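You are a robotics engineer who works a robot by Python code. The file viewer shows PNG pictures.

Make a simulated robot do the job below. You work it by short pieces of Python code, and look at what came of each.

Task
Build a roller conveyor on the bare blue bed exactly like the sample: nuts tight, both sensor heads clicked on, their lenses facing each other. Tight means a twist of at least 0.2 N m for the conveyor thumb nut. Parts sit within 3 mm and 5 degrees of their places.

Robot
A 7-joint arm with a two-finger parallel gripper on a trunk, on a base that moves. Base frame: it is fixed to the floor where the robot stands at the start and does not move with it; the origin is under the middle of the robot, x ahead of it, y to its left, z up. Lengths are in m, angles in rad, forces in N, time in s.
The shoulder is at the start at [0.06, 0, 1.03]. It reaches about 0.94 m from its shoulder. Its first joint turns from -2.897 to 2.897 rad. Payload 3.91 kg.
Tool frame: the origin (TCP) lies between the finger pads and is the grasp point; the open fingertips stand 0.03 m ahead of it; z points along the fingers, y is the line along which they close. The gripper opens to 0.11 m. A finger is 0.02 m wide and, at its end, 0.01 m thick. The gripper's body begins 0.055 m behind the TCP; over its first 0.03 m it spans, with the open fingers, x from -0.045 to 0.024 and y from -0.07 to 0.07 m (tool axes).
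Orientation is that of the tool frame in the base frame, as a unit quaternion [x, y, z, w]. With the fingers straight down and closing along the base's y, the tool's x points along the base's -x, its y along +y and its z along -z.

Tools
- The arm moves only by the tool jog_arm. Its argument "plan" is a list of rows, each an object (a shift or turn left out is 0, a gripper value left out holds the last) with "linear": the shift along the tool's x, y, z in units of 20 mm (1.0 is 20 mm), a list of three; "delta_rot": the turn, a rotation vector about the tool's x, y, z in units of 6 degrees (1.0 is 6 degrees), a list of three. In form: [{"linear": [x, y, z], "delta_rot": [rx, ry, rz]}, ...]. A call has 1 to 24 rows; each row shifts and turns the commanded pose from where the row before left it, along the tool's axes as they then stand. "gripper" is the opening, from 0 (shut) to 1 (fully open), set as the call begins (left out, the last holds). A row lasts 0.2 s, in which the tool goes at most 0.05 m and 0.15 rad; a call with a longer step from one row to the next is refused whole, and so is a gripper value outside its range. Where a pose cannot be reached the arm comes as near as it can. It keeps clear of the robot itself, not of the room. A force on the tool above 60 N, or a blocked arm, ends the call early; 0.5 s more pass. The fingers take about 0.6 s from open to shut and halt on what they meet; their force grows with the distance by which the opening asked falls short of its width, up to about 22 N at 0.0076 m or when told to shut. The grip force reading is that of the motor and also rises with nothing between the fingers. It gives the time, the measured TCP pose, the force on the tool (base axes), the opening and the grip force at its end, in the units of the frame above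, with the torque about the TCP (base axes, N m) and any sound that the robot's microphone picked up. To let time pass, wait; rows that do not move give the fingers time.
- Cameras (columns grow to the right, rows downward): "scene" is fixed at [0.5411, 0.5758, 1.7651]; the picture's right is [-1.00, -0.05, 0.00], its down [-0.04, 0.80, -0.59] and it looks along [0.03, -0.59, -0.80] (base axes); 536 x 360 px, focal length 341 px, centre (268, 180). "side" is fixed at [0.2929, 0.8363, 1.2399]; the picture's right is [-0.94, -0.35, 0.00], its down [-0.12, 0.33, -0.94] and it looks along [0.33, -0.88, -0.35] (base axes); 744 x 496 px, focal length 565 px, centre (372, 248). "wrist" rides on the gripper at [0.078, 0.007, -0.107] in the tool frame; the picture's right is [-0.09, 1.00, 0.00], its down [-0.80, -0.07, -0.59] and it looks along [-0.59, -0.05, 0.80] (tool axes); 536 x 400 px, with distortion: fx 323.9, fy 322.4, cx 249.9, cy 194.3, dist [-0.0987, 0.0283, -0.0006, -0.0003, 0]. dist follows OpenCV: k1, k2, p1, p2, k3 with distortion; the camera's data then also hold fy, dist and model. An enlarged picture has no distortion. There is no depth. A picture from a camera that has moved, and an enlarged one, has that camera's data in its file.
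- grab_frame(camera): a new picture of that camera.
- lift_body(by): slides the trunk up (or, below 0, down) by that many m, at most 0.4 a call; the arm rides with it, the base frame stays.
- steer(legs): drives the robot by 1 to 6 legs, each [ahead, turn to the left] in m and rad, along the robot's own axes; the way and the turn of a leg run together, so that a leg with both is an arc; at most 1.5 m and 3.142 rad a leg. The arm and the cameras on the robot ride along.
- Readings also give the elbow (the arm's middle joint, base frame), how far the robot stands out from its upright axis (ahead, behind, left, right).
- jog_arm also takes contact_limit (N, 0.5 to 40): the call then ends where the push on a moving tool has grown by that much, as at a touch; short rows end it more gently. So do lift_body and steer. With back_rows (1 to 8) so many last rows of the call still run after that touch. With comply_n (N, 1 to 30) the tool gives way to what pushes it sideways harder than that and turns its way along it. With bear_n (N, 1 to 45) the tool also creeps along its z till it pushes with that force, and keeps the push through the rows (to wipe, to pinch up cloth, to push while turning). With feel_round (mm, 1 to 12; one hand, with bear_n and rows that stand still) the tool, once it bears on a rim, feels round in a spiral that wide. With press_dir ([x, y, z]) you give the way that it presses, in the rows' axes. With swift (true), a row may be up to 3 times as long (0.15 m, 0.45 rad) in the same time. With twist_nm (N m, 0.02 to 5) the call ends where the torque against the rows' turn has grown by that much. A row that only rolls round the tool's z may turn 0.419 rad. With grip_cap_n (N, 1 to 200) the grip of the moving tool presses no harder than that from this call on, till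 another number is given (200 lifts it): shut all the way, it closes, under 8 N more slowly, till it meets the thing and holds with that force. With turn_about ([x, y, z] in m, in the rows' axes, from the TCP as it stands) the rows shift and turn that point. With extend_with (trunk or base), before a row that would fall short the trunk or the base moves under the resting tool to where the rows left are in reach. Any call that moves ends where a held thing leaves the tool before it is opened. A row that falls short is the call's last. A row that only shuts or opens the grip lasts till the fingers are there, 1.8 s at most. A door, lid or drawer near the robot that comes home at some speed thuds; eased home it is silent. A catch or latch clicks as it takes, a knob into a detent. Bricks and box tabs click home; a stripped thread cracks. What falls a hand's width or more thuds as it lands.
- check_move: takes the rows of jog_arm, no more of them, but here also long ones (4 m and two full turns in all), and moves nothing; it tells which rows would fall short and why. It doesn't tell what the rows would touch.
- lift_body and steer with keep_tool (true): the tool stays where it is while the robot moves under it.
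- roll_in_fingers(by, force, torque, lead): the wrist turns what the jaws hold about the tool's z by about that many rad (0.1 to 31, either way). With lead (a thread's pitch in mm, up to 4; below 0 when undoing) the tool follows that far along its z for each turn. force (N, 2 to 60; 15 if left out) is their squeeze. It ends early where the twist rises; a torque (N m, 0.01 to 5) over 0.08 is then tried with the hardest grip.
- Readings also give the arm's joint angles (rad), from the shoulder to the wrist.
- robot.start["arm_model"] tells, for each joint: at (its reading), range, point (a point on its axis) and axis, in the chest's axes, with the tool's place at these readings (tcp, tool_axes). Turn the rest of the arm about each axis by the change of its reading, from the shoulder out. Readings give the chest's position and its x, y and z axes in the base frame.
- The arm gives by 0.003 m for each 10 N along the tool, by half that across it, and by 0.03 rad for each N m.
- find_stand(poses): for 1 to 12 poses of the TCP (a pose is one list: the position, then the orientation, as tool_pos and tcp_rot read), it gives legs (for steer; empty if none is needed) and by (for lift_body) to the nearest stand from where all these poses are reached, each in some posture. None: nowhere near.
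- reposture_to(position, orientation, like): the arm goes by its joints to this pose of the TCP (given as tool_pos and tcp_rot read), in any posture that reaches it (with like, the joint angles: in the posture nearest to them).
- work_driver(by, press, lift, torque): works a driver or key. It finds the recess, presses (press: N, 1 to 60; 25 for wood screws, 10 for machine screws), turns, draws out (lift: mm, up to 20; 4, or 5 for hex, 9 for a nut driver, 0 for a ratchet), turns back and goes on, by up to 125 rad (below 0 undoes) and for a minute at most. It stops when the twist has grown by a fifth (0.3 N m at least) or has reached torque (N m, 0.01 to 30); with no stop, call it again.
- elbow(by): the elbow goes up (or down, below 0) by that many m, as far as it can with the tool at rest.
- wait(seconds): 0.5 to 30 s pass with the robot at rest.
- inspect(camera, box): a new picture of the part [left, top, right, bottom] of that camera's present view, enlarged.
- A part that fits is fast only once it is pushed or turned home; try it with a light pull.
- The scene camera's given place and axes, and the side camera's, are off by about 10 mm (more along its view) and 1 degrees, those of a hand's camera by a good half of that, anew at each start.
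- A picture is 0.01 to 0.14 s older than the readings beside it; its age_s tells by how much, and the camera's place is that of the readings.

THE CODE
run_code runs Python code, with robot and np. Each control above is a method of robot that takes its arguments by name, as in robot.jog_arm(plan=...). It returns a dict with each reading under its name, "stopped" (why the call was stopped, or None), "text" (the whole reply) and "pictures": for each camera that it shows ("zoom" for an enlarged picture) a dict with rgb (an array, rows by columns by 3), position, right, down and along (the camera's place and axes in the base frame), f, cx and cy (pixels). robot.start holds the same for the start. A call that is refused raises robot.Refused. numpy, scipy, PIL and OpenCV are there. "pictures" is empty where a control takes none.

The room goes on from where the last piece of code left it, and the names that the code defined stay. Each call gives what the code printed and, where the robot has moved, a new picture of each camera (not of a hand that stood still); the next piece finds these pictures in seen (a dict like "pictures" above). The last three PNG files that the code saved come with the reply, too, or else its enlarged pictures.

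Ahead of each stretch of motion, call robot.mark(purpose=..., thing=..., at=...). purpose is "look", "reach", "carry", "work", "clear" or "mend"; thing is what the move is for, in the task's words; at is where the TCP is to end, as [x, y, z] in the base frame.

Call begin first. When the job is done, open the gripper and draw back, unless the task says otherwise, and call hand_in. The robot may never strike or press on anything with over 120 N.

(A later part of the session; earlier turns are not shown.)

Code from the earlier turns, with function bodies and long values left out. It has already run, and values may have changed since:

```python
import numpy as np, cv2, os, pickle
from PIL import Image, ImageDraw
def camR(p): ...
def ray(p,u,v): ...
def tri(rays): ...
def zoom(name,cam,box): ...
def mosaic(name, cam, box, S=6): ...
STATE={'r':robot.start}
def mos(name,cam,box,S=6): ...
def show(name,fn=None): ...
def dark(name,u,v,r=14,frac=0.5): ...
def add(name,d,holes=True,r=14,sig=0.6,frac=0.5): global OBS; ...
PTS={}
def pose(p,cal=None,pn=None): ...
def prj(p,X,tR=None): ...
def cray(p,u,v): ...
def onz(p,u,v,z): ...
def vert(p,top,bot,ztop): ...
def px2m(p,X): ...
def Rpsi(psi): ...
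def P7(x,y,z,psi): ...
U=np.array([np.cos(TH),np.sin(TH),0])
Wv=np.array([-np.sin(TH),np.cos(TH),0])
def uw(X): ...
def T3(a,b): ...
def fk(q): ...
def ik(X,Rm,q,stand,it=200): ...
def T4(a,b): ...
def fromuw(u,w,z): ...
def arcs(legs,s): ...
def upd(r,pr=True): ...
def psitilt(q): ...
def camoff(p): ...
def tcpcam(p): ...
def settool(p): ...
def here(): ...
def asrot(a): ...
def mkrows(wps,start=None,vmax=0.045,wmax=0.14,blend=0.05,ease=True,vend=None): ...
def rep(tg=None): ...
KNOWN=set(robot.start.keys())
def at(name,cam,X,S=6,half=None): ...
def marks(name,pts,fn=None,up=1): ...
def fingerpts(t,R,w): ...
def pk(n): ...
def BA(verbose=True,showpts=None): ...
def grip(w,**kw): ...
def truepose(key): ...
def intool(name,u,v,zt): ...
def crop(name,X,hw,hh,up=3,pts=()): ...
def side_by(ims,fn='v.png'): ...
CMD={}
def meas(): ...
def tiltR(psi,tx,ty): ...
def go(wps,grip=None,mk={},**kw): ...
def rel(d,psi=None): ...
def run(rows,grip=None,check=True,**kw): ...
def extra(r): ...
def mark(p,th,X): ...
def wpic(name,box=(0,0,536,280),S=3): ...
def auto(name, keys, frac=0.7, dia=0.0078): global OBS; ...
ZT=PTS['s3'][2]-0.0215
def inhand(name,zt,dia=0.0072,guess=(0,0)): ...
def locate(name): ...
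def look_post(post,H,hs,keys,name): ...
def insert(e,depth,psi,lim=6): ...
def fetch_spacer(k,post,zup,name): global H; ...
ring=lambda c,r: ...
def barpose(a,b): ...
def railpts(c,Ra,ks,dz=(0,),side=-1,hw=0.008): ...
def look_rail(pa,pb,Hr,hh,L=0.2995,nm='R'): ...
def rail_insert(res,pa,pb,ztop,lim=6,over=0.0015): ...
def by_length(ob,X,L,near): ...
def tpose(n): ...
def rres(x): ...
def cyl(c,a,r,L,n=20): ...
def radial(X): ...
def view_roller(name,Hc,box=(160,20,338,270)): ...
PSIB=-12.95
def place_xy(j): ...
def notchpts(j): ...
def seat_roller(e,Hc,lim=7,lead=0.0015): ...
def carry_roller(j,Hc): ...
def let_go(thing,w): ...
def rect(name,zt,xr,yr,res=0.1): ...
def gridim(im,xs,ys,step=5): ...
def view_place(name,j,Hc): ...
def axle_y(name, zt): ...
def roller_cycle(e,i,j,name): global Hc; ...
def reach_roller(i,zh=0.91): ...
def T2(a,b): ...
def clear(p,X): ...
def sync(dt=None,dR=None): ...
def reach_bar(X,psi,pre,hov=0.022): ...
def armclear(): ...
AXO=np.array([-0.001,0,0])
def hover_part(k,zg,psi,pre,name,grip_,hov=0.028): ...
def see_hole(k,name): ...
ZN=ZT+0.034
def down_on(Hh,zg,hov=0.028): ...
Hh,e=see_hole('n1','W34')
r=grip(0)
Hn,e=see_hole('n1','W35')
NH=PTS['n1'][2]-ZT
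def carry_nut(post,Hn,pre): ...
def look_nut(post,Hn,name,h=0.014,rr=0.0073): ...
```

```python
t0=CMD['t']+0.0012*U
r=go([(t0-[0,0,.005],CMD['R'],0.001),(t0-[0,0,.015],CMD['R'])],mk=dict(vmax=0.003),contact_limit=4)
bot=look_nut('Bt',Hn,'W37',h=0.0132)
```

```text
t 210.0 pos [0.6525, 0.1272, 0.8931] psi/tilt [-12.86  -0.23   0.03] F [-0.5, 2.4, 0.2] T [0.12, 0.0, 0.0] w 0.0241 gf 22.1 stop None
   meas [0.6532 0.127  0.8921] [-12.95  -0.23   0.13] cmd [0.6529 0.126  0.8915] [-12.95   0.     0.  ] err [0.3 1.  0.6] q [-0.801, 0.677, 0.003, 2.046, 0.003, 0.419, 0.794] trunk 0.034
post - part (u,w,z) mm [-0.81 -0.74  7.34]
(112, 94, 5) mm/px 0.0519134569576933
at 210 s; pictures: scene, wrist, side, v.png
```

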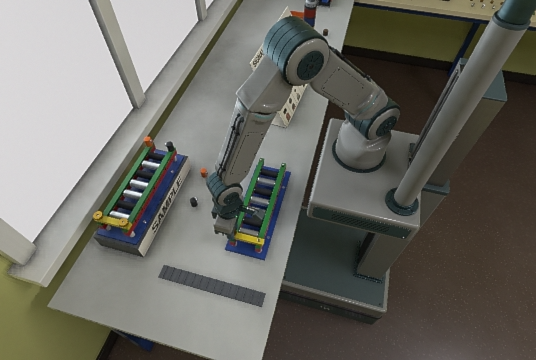

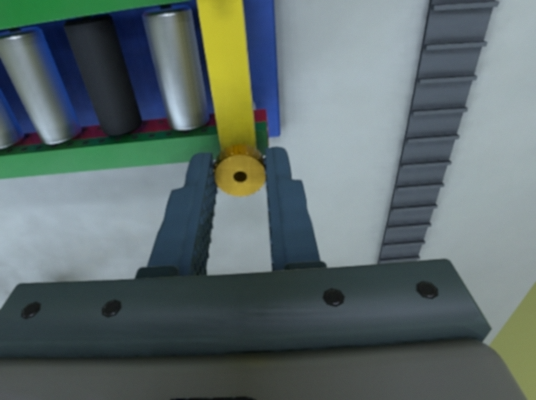

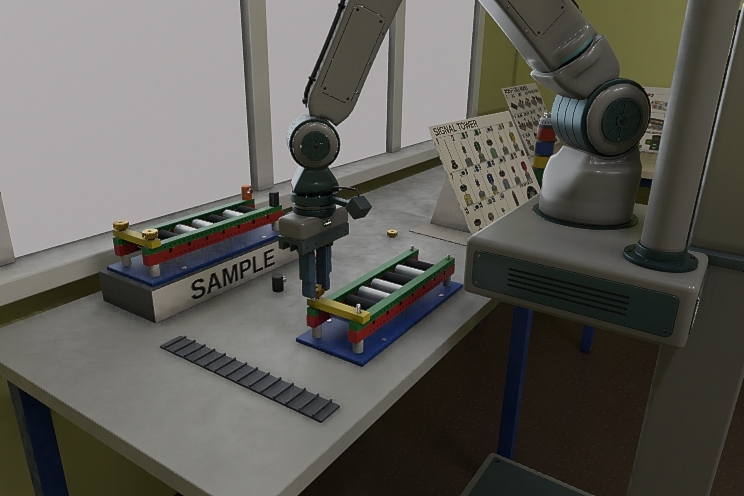

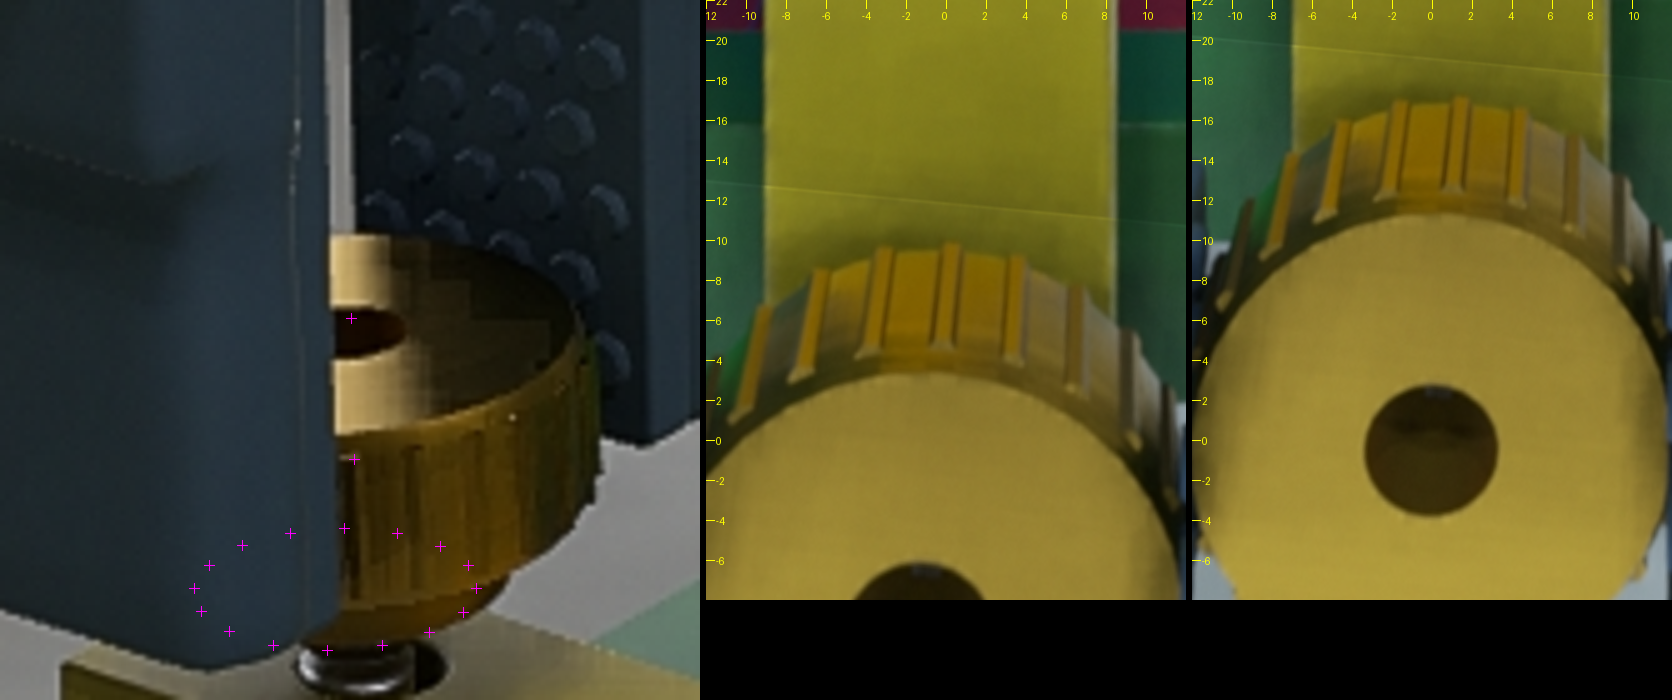

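```python
r=go([(CMD['t']-[0,0,.005]+0.0003*Wv,CMD['R'])],mk=dict(vmax=0.0015),contact_limit=4)
print('nut bottom z',meas()[0][2]-Hn[2]-0.0132)
at('SDt','side',PTS['Bt'],half=(30,25)); show('SDt')
```

```text
t 211.0 pos [0.6509, 0.1271, 0.894] psi/tilt [-12.86  -0.21   0.14] F [0.3, 4.3, 1.2] T [0.17, -0.03, 0.03] w 0.0239 gf 22.1 stop stopped in row 3: the force on the tool changed by as much as was asked; the commanded pose now lies on the row's line, as far along as the tool got
   meas [0.6519 0.1274 0.8924] [-12.99  -0.24   0.17] cmd [0.6529 0.126  0.8923] [-12.95   0.     0.  ] err [-1.   1.5  0.1] q [-0.801, 0.679, 0.005, 2.046, 0.003, 0.417, 0.792] trunk 0.034
nut bottom z 0.8577020959231466
at 211 s; pictures: scene, wrist, side, SDt.png
```

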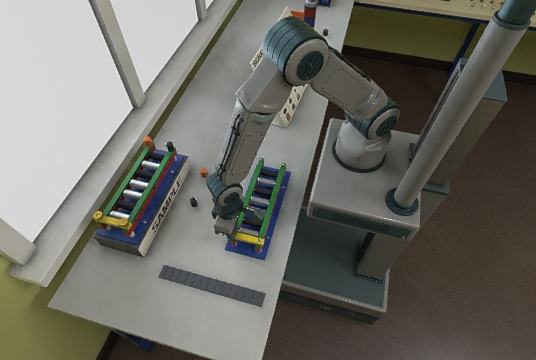

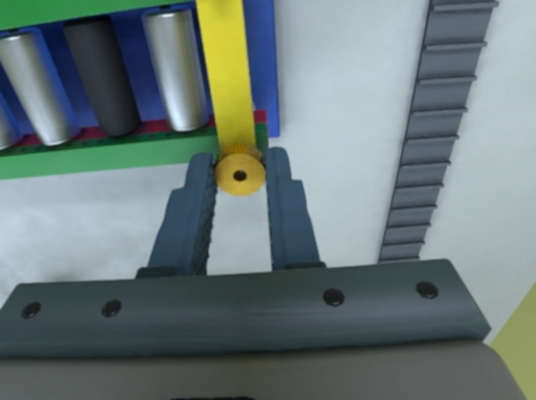

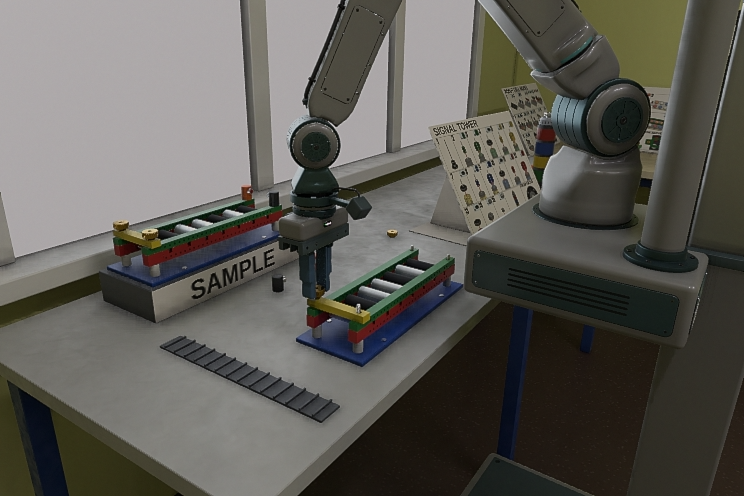

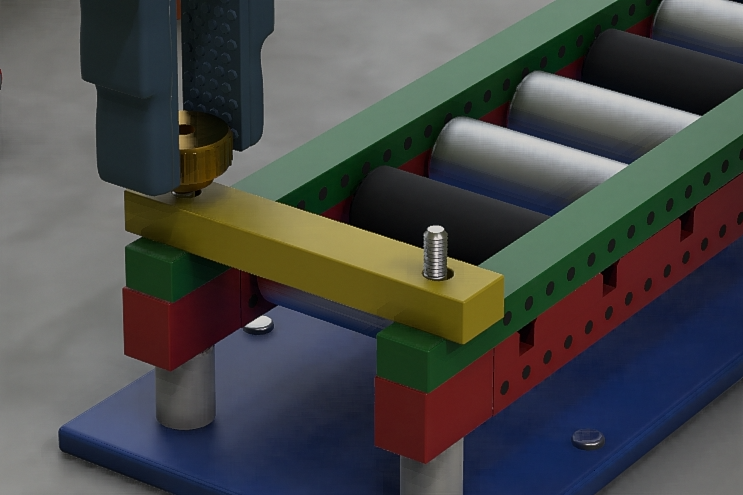

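```python
def nut_top(post,name='SDt'):
    p=at(name,'side',PTS[post],half=(30,25)); return p
mark('work','thumb nut',CMD['t']-[0,0,.006])
r=upd(robot.roll_in_fingers(by=12.6,force=15,torque=0.3,lead=1.0)); extra(r); print(r['joint angles'],meas()[0])
at('SDu','side',PTS['Bt'],half=(30,25))
side_by([crop('SDt',PTS['Bt'],80,70,4)[0],crop('SDu',PTS['Bt'],80,70,4)[0]])
```

```text
t 254.6 pos [0.6522, 0.1282, 0.8916] psi/tilt [-15.74  -0.21  -0.67] F [0.5, -0.1, -0.1] T [0.01, 0.0, -0.02] w 0.0381 gf 0.1 stop None
   >> mean force: [-0.21, -0.05, 0.0]
   >> fingers rolled: 12.601
   >> strokes: 6
[-0.859, 0.688, -0.058, 2.039, 0.072, 0.426, 0.789] [0.6531 0.128  0.8898]
at 255 s; pictures: scene, wrist, side, v.png
```

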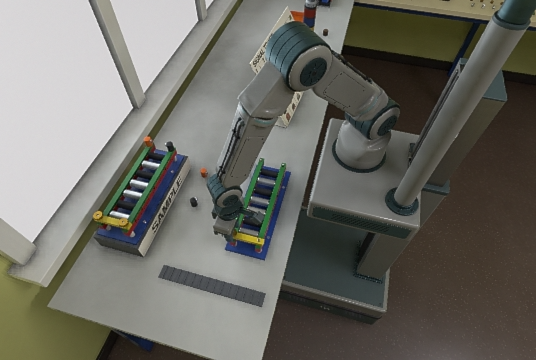

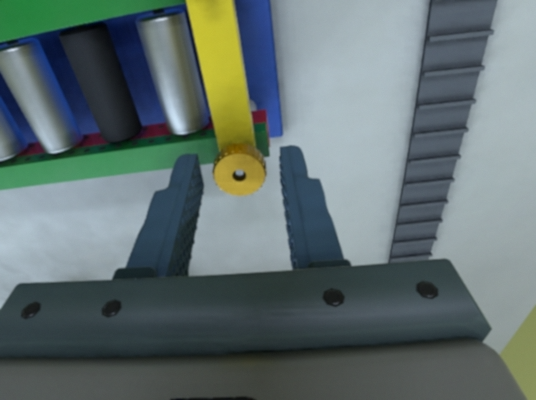

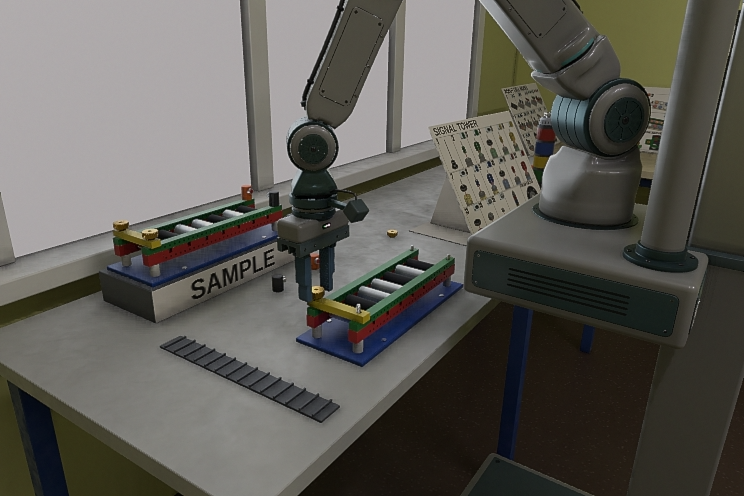

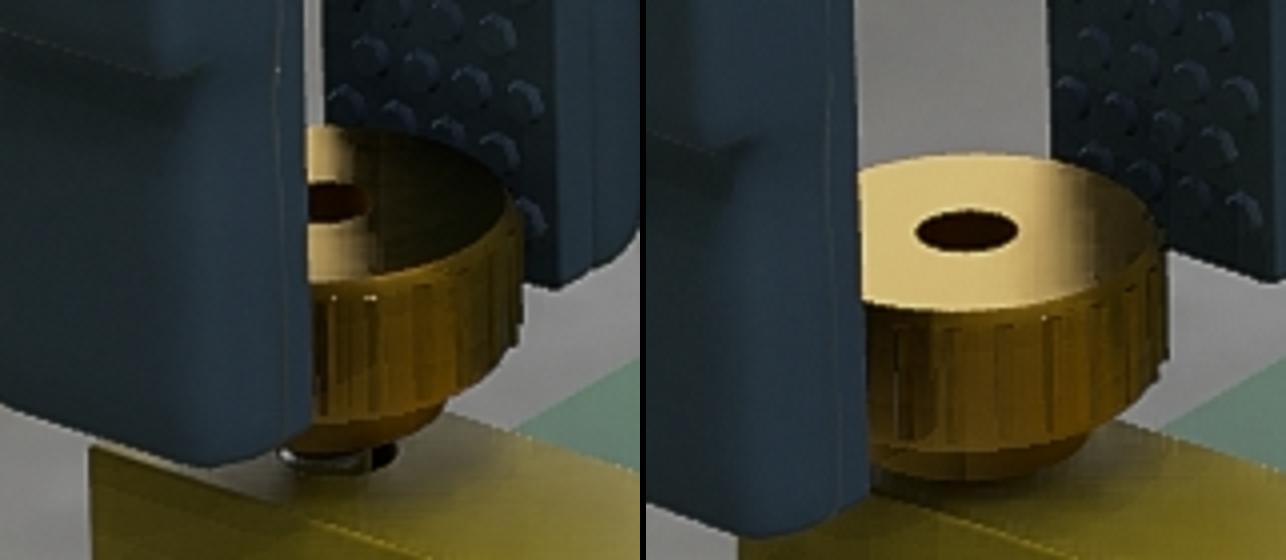

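```python
r=upd(robot.roll_in_fingers(by=31,force=15,torque=0.3,lead=1.0)); print(r['text']); print(meas()[0])
at('SDv','side',PTS['Bt'],half=(30,25))
side_by([crop('SDu',PTS['Bt'],80,70,4)[0],crop('SDv',PTS['Bt'],80,70,4)[0]])
```

```text
t 321.5 pos [0.6517, 0.1279, 0.8887] psi/tilt [-176.1    -0.34   -0.13] F [-0.3, 0.8, 0.6] T [0.0, -0.03, -0.01] w 0.0385 gf 0.0 stop None
time_s: 321.5
tool_pos: [0.6517, 0.1279, 0.8887]
tcp_rot: [0.999, 0.034, -0.003, 0.001]
ft_force: [-0.3, 0.8, 0.6]
mean force: [-0.25, -0.38, 0.45]
torque: [0.0, -0.03, -0.01]
gripper_width: 0.0385
gripper_force: 0.0
joint angles: [-1.363, 0.834, -0.695, 2.04, 0.941, 0.628, 2.852]
elbow: [0.428, 0.1479, 1.3631]
trunk travel left (down, up): [-0.576, 0.034]
robot x, y, heading: [0.2221, -0.097, -0.231]
stands out: [0.469, 0.254, 0.389, 0.258]
chest position: [0.2199, -0.0995, 1.1308]
chest axes: [[0.9729, -0.2314, 0.0], [0.2314, 0.9729, -0.0002], [0.0001, 0.0002, 1.0]]
fingers rolled: 18.5
strokes: 9
[0.6519 0.1283 0.8875]
at 322 s; pictures: scene, wrist, side, v.png
```

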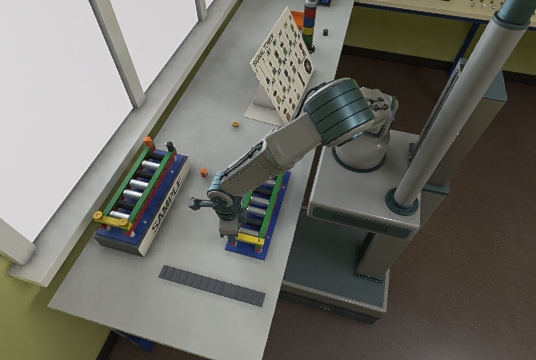

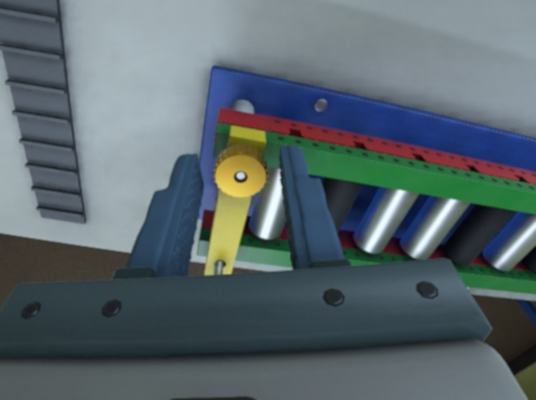

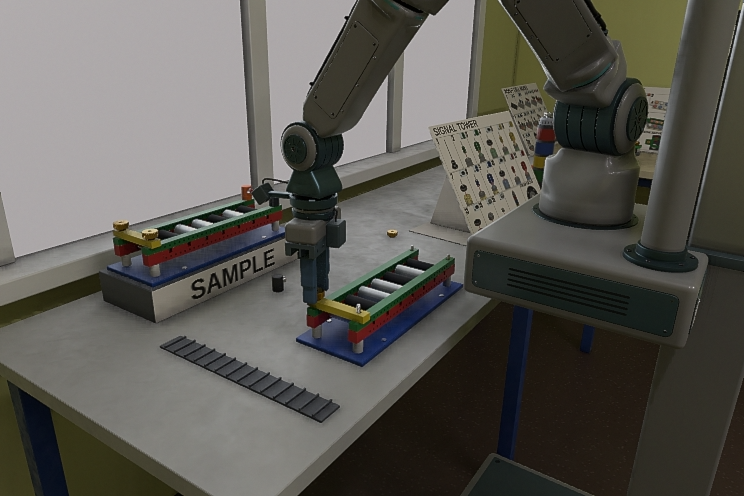

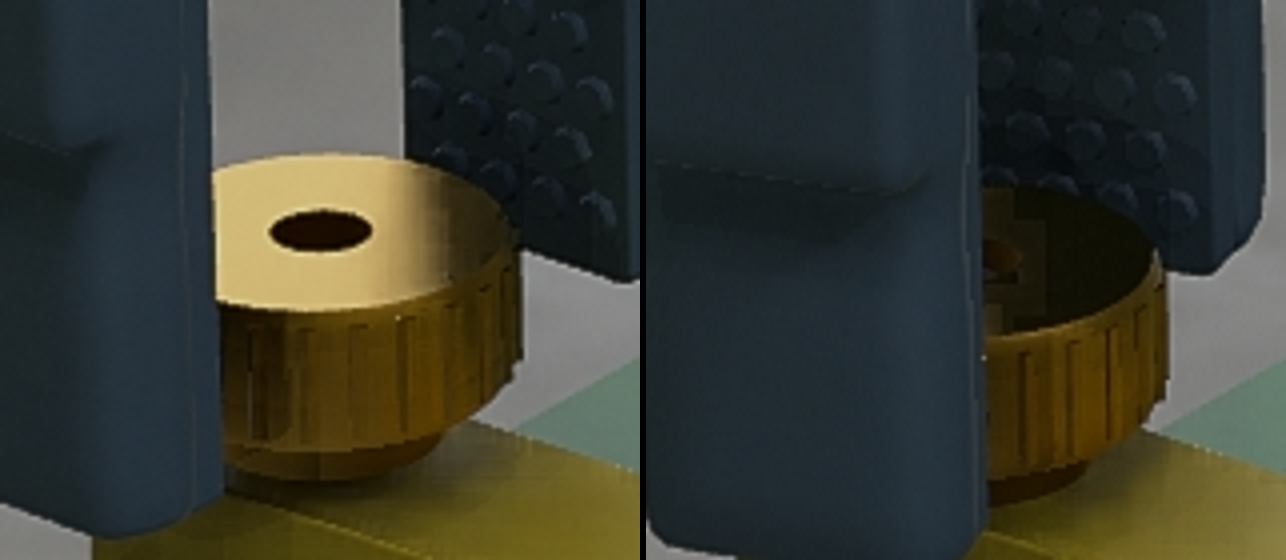

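```python
print([k for k in r if k not in KNOWN])
q=wpic('W38',box=(183,120,317,220),S=4)
r=upd(robot.roll_in_fingers(by=4,force=22,torque=0.3,lead=1.0)); extra(r); print(r['joint angles'],meas()[0])
at('SDw','side',PTS['Bt'],half=(30,25))
side_by([crop('SDv',PTS['Bt'],80,70,4)[0],crop('SDw',PTS['Bt'],80,70,4)[0]])
```

```text
['mean force', 'fingers rolled', 'strokes']
t 345.6 pos [0.6541, 0.1282, 0.8876] psi/tilt [-45.18  -0.03  -0.36] F [0.9, 0.6, 0.3] T [-0.02, -0.02, -0.03] w 0.0378 gf 0.2 stop None
   >> mean force: [-0.1, -0.28, 0.33]
   >> fingers rolled: 3.997
   >> strokes: 3
[-0.962, 0.702, -0.185, 2.039, 0.278, 0.429, 1.119] [0.6529 0.1275 0.8876]
at 346 s; pictures: scene, wrist, side, v.png
```

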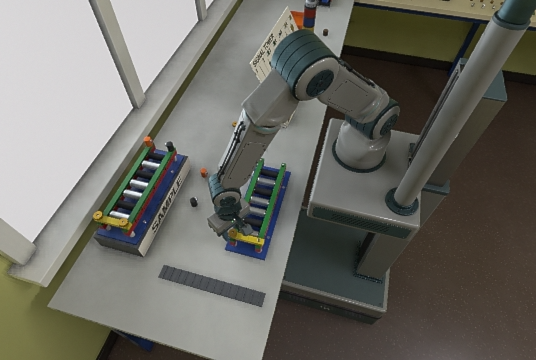

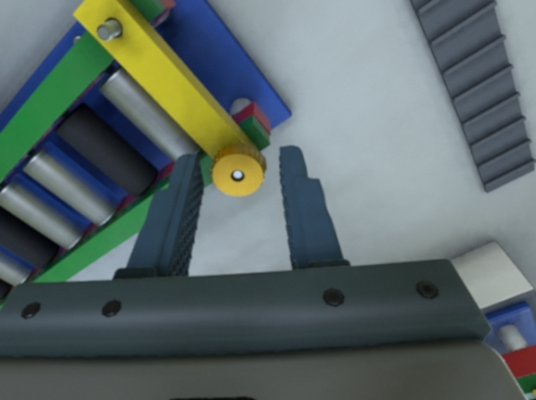

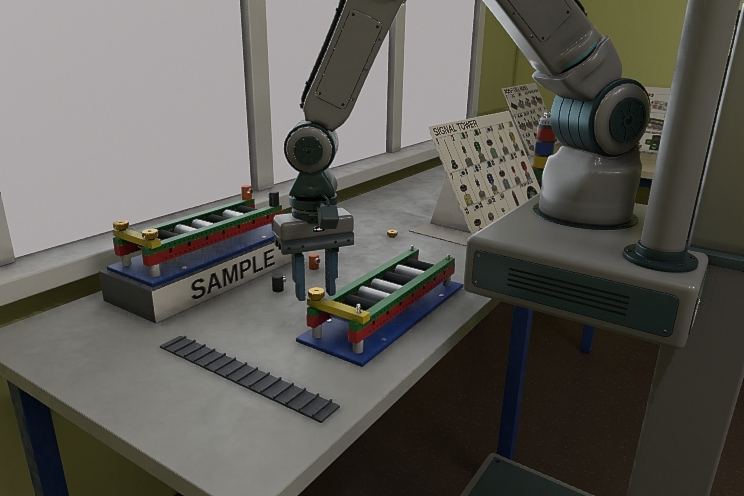

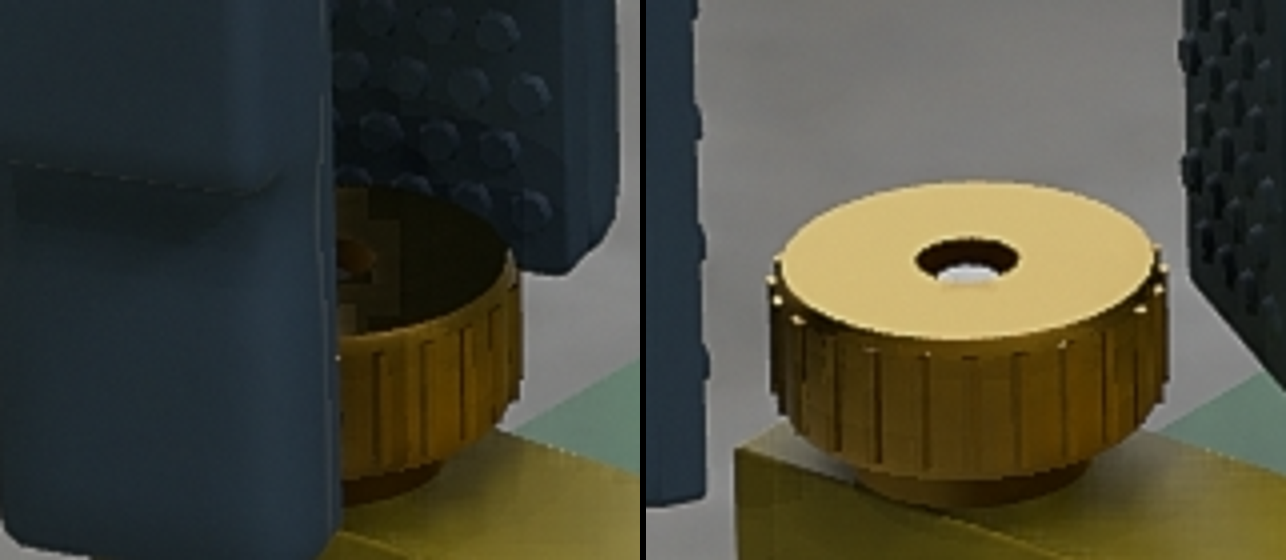

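```python
sync()
r=grip(0)
rows=[{'linear':[0,0,0],'delta_rot':[0,0,0.35]} for _ in range(10)]
r=upd(robot.jog_arm(plan=rows,twist_nm=0.25)); extra(r)
```

```text
sync [0.6529 0.1275 0.8876] [-45.29  -0.02  -0.33]
t 346.2 pos [0.6514, 0.1279, 0.8878] psi/tilt [-45.18  -0.18  -0.42] F [-0.9, -1.6, 0.8] T [0.01, -0.05, 0.0] w 0.0234 gf 21.9 stop None
   >> mean force: [0.0, -0.21, 0.16]
t 349.3 pos [0.6511, 0.1278, 0.8879] psi/tilt [-65.92   0.23  -0.7 ] F [0.3, -0.6, 0.2] T [-0.05, 0.03, 0.08] w 0.0238 gf 22.0 stop None
at 349 s; pictures: scene, wrist, side
```

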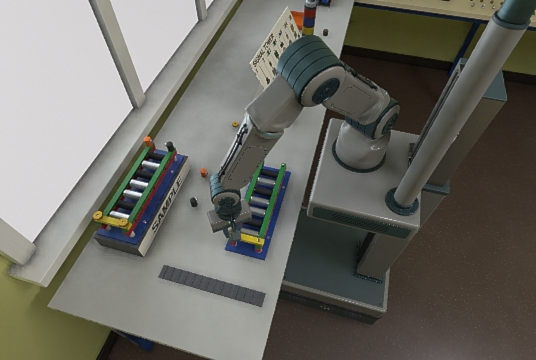

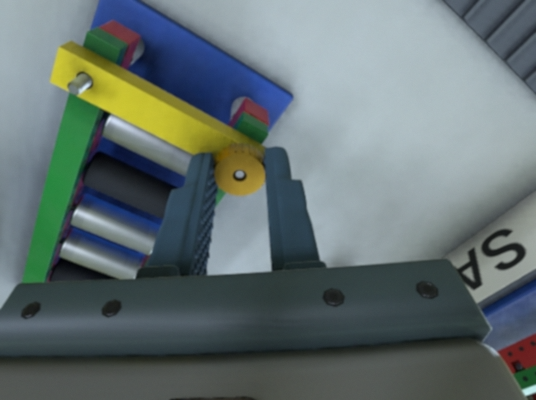

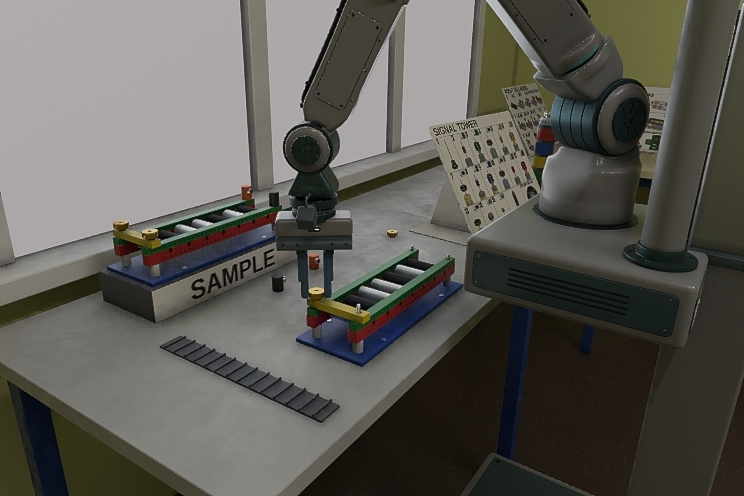

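```python
at('SDx','side',PTS['Bt'],half=(30,25))
side_by([crop('SDw',PTS['Bt']-[0,0,.004],80,70,5)[0],crop('SDx',PTS['Bt']-[0,0,.004],80,70,5)[0]])
q=wpic('W39',box=(205,140,294,206),S=6); show('W39')
```

```text
at 349 s; pictures: v.png, W39.png
```

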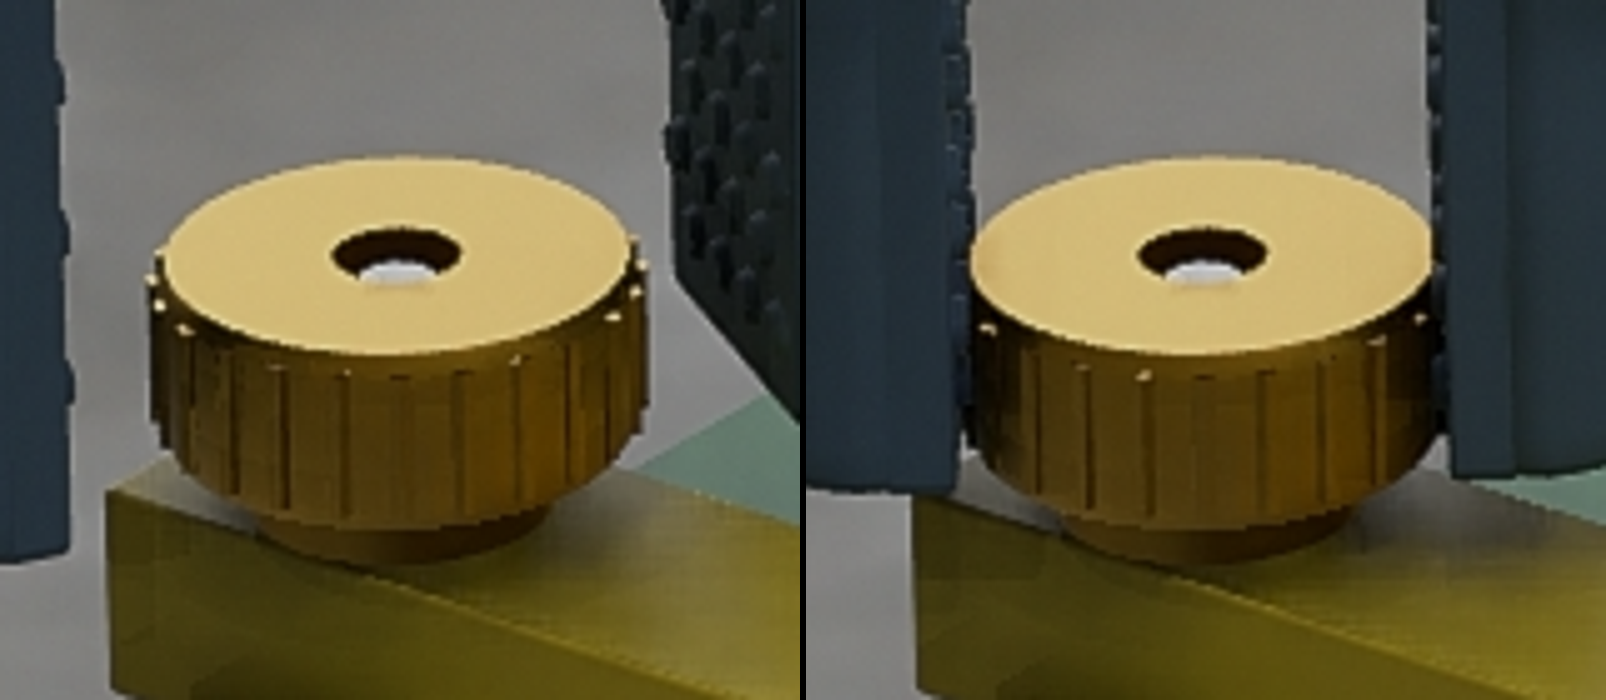

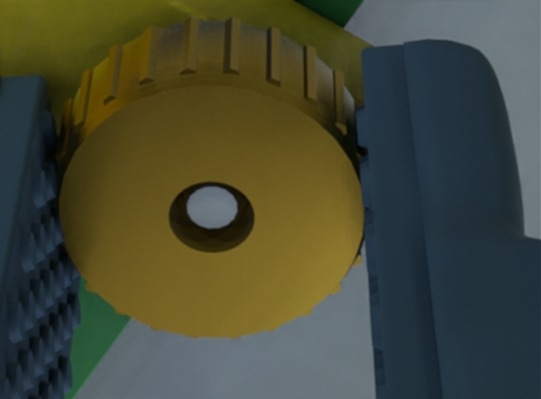

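```python
for i in range(3):
    r=upd(robot.wait(seconds=0.5)); extra(r)
print(r['text'])
```

```text
t 349.8 pos [0.6511, 0.1278, 0.8879] psi/tilt [-66.08   0.26  -0.86] F [-0.9, -0.3, 0.4] T [-0.04, 0.13, 0.1] w 0.0237 gf 22.2 stop None
   >> mean force: [-0.86, -0.93, 0.7]
t 350.3 pos [0.6511, 0.1278, 0.8879] psi/tilt [-66.17   0.26  -0.86] F [0.1, 0.2, 0.2] T [-0.04, 0.08, 0.06] w 0.0237 gf 22.0 stop None
   >> mean force: [-0.65, -0.8, 0.47]
t 350.8 pos [0.6511, 0.1278, 0.8879] psi/tilt [-66.17   0.26  -0.86] F [-1.1, -2.2, 0.1] T [-0.03, -0.05, 0.05] w 0.0237 gf 21.8 stop None
   >> mean force: [-0.49, -0.87, 0.63]
time_s: 350.8
tool_pos: [0.6511, 0.1278, 0.8879]
tcp_rot: [0.546, 0.838, -0.005, 0.006]
ft_force: [-1.1, -2.2, 0.1]
mean force: [-0.49, -0.87, 0.63]
torque: [-0.03, -0.05, 0.05]
gripper_width: 0.0237
gripper_force: 21.8
joint angles: [-1.04, 0.71, -0.278, 2.044, 0.4, 0.442, 1.382]
elbow: [0.4797, 0.0789, 1.3934]
trunk travel left (down, up): [-0.576, 0.034]
robot x, y, heading: [0.2221, -0.097, -0.231]
stands out: [0.426, 0.254, 0.414, 0.258]
chest position: [0.2198, -0.0997, 1.1308]
chest axes: [[0.9728, -0.2315, 0.0], [0.2315, 0.9728, -0.0001], [0.0, 0.0001, 1.0]]
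at 351 s; pictures: scene, wrist, side
```

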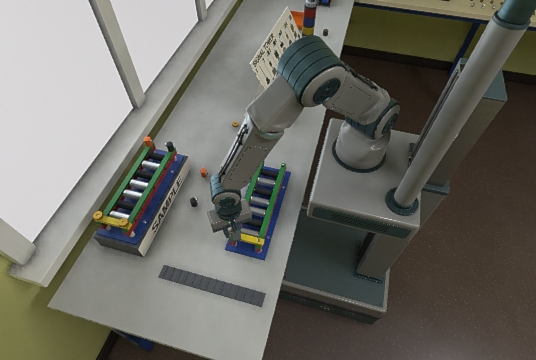

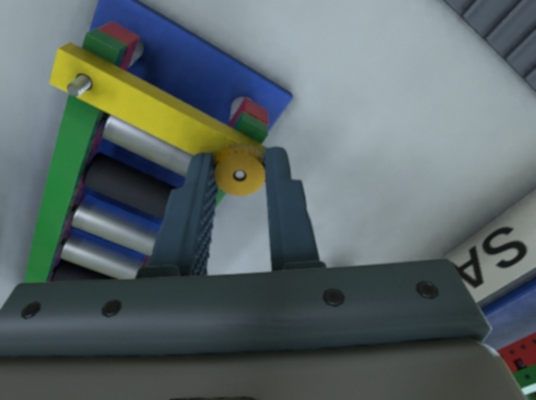

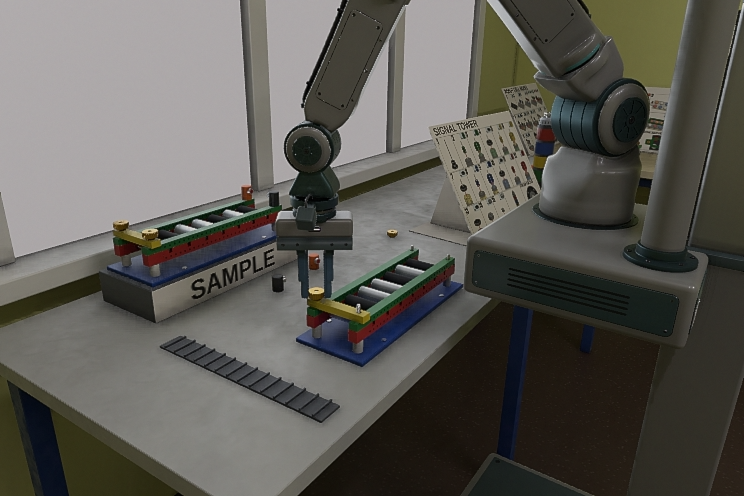

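```python
rows=[{'linear':[0,0,0],'delta_rot':[0,0,1.4]} for _ in range(4)]
r=upd(robot.jog_arm(plan=rows,twist_nm=0.2)); extra(r)
at('SDy','side',PTS['Bt'],half=(30,25))
side_by([crop('SDx',PTS['Bt']-[0,0,.004],80,70,5)[0],crop('SDy',PTS['Bt']-[0,0,.004],80,70,5)[0]])
```

```text
t 352.3 pos [0.6509, 0.1283, 0.8879] psi/tilt [-99.66  -0.03  -0.32] F [-2.0, -0.9, -0.8] T [0.0, 0.12, 0.17] w 0.0237 gf 21.4 stop None
at 352 s; pictures: scene, wrist, side, v.png
```

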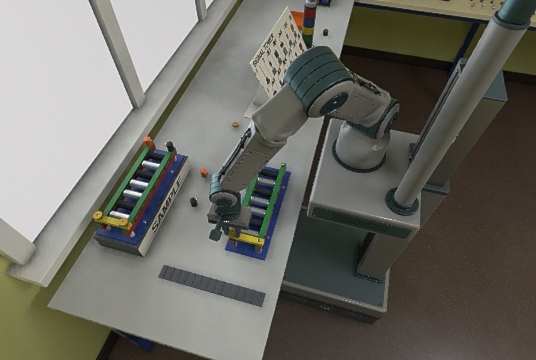

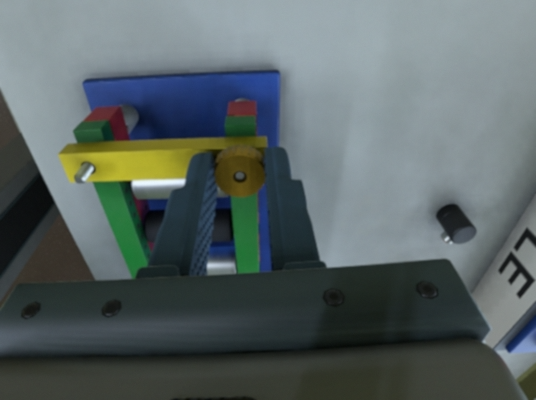

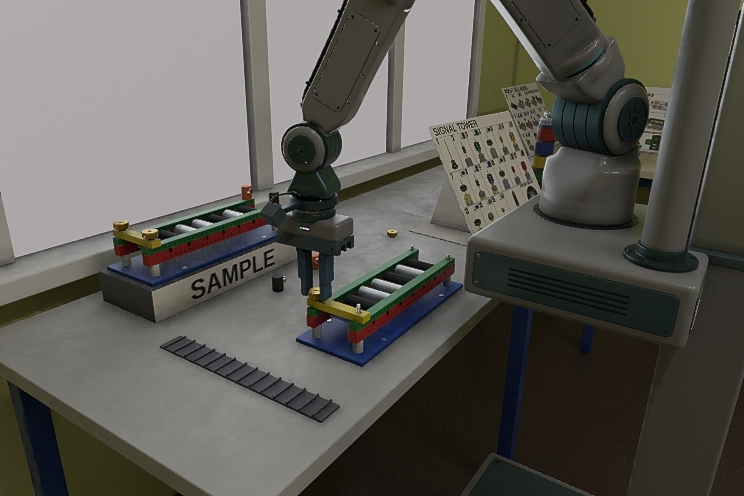

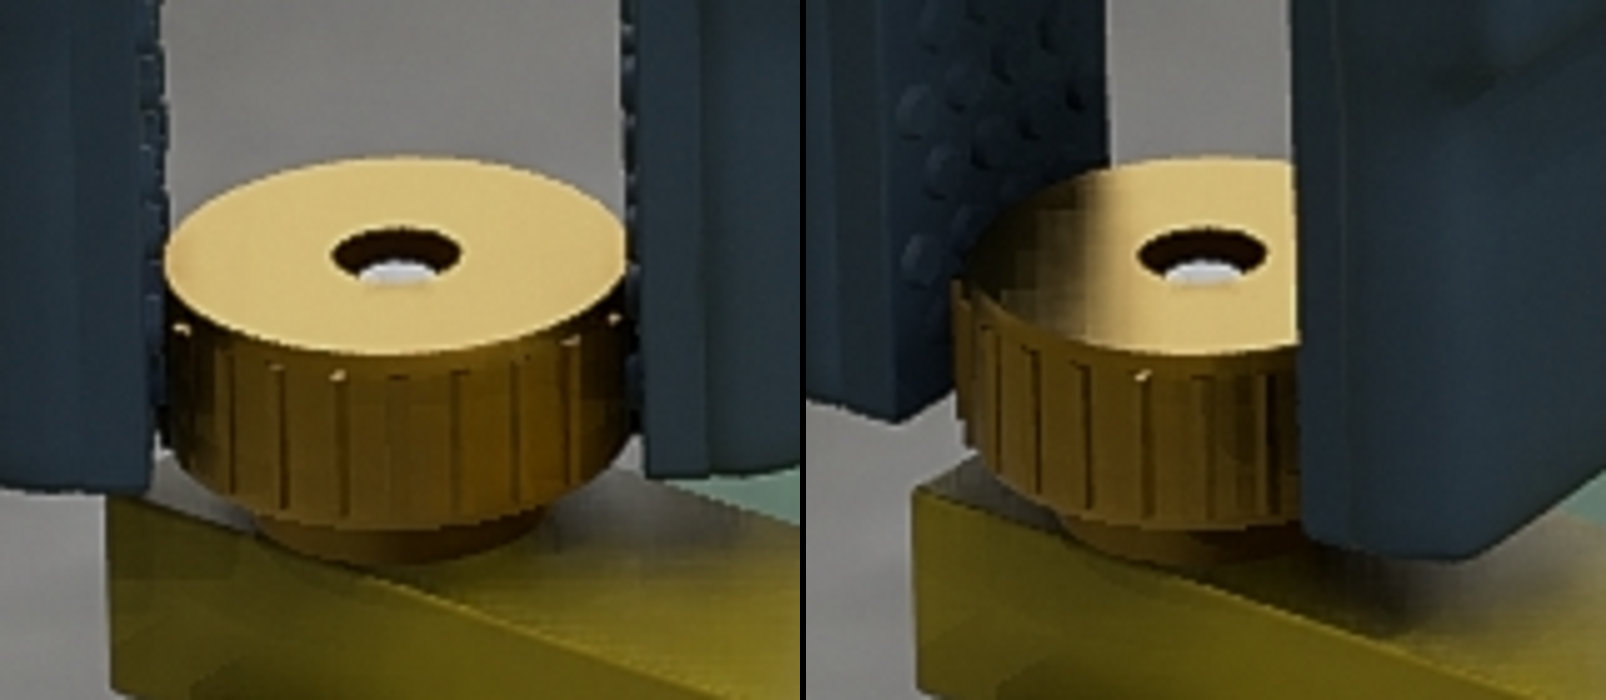

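```python
def rollrows(deg,step=23.9):
    n=int(np.ceil(abs(deg)/step)); return [{'linear':[0,0,0],'delta_rot':[0,0,deg/n/6]} for _ in range(n)]
grip(0.034)
r=upd(robot.jog_arm(plan=rollrows(-86))); extra(r)
q=wpic('W40',box=(183,120,317,220),S=4); t,R=meas(); u,v=prj(q,q['tool_pos']+R.apply([0,0,t[2]-0.8667])); 
r=grip(0)
r=upd(robot.jog_arm(plan=rollrows(69),twist_nm=0.22)); extra(r)
at('SDz','side',PTS['Bt'],half=(30,25))
side_by([crop('SDz',PTS['Bt']-[0,0,.004],80,70,5)[0],Image.fromarray(q['rgb'])])
```

```text
t 352.9 pos [0.6527, 0.1277, 0.8876] psi/tilt [-99.82  -0.03  -0.32] F [-0.4, -0.1, 0.5] T [0.02, -0.02, 0.0] w 0.0339 gf 0.1 stop None
   >> mean force: [-0.67, -0.16, 0.1]
t 354.2 pos [0.652, 0.1265, 0.8894] psi/tilt [-13.67   0.29  -0.5 ] F [0.0, -0.1, 0.4] T [0.02, -0.01, 0.02] w 0.0339 gf 0.1 stop None
t 354.7 pos [0.6521, 0.1269, 0.8894] psi/tilt [-13.67   0.27  -0.61] F [0.8, 1.1, 0.0] T [-0.03, 0.04, 0.04] w 0.0237 gf 22.1 stop None
   >> mean force: [-0.05, -0.04, 0.34]
t 356.3 pos [0.6522, 0.1269, 0.8901] psi/tilt [-82.62  -0.03  -0.73] F [-3.2, -1.9, -0.1] T [0.02, 0.0, 0.11] w 0.0242 gf 22.0 stop None
at 356 s; pictures: scene, wrist, side, v.png
```

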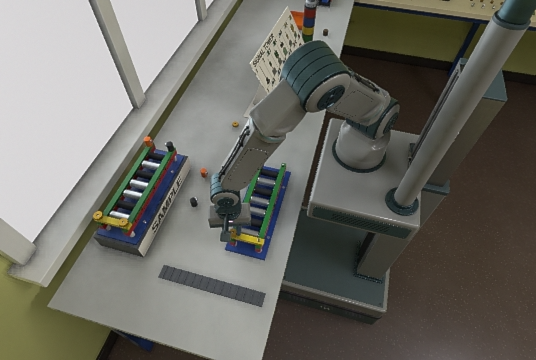

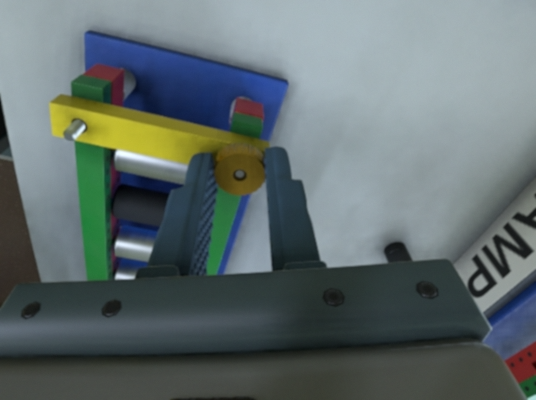

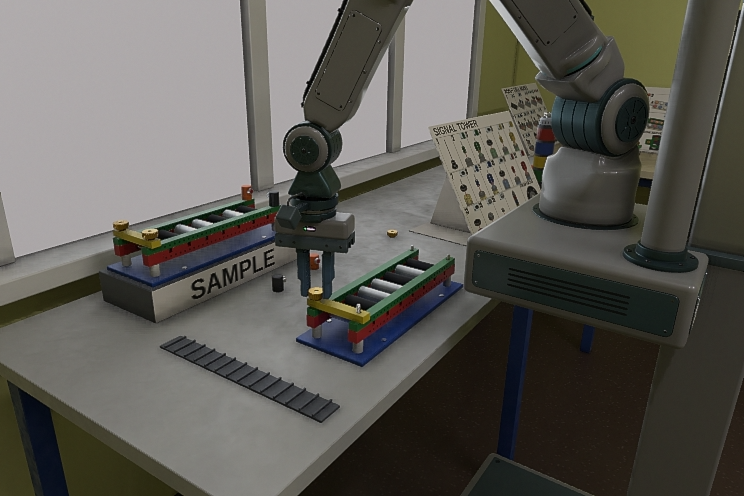

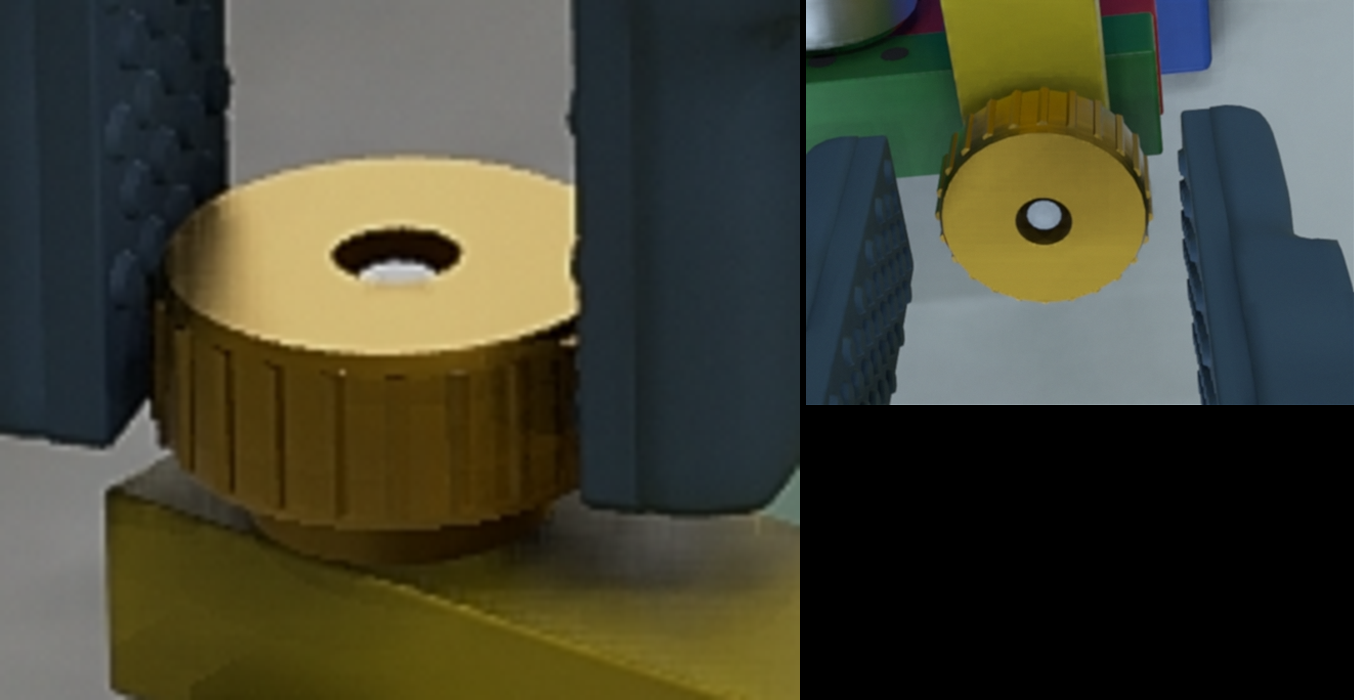

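```python
Z0={'linear':[0,0,0],'delta_rot':[0,0,0]}
z0=meas()[0][2]; r=upd(robot.wait(seconds=0.5)); extra(r)
for dz in (0.004,0.004):
    r=upd(robot.jog_arm(plan=[{'linear':[0,0,dz/2/0.02]}]*2)); extra(r); print('moved',(z0-meas()[0][2])*1000)
    q=wpic('W41',box=(183,120,317,220),S=4); show('W41','s%d.png'%int(STATE['r']['time_s']*10))
```

```text
t 356.8 pos [0.6522, 0.1269, 0.8901] psi/tilt [-82.62  -0.03  -0.73] F [-2.3, -1.2, 0.5] T [-0.01, 0.0, 0.06] w 0.0242 gf 21.5 stop None
   >> mean force: [-2.52, -0.97, 0.64]
t 357.3 pos [0.6522, 0.1269, 0.8901] psi/tilt [-82.78  -0.05  -0.57] F [-3.7, -1.5, 10.7] T [-0.05, 0.1, 0.0] w 0.0242 gf 22.1 stop None
moved 0.11428498264287601
t 358.0 pos [0.6527, 0.1274, 0.8852] psi/tilt [-82.94  -0.05  -0.57] F [-3.5, -1.3, 12.2] T [0.0, 0.07, -0.05] w 0.0241 gf 22.4 stop None
moved 4.786467803501004
at 358 s; pictures: scene, wrist, side, s3573.png, s3580.png
```

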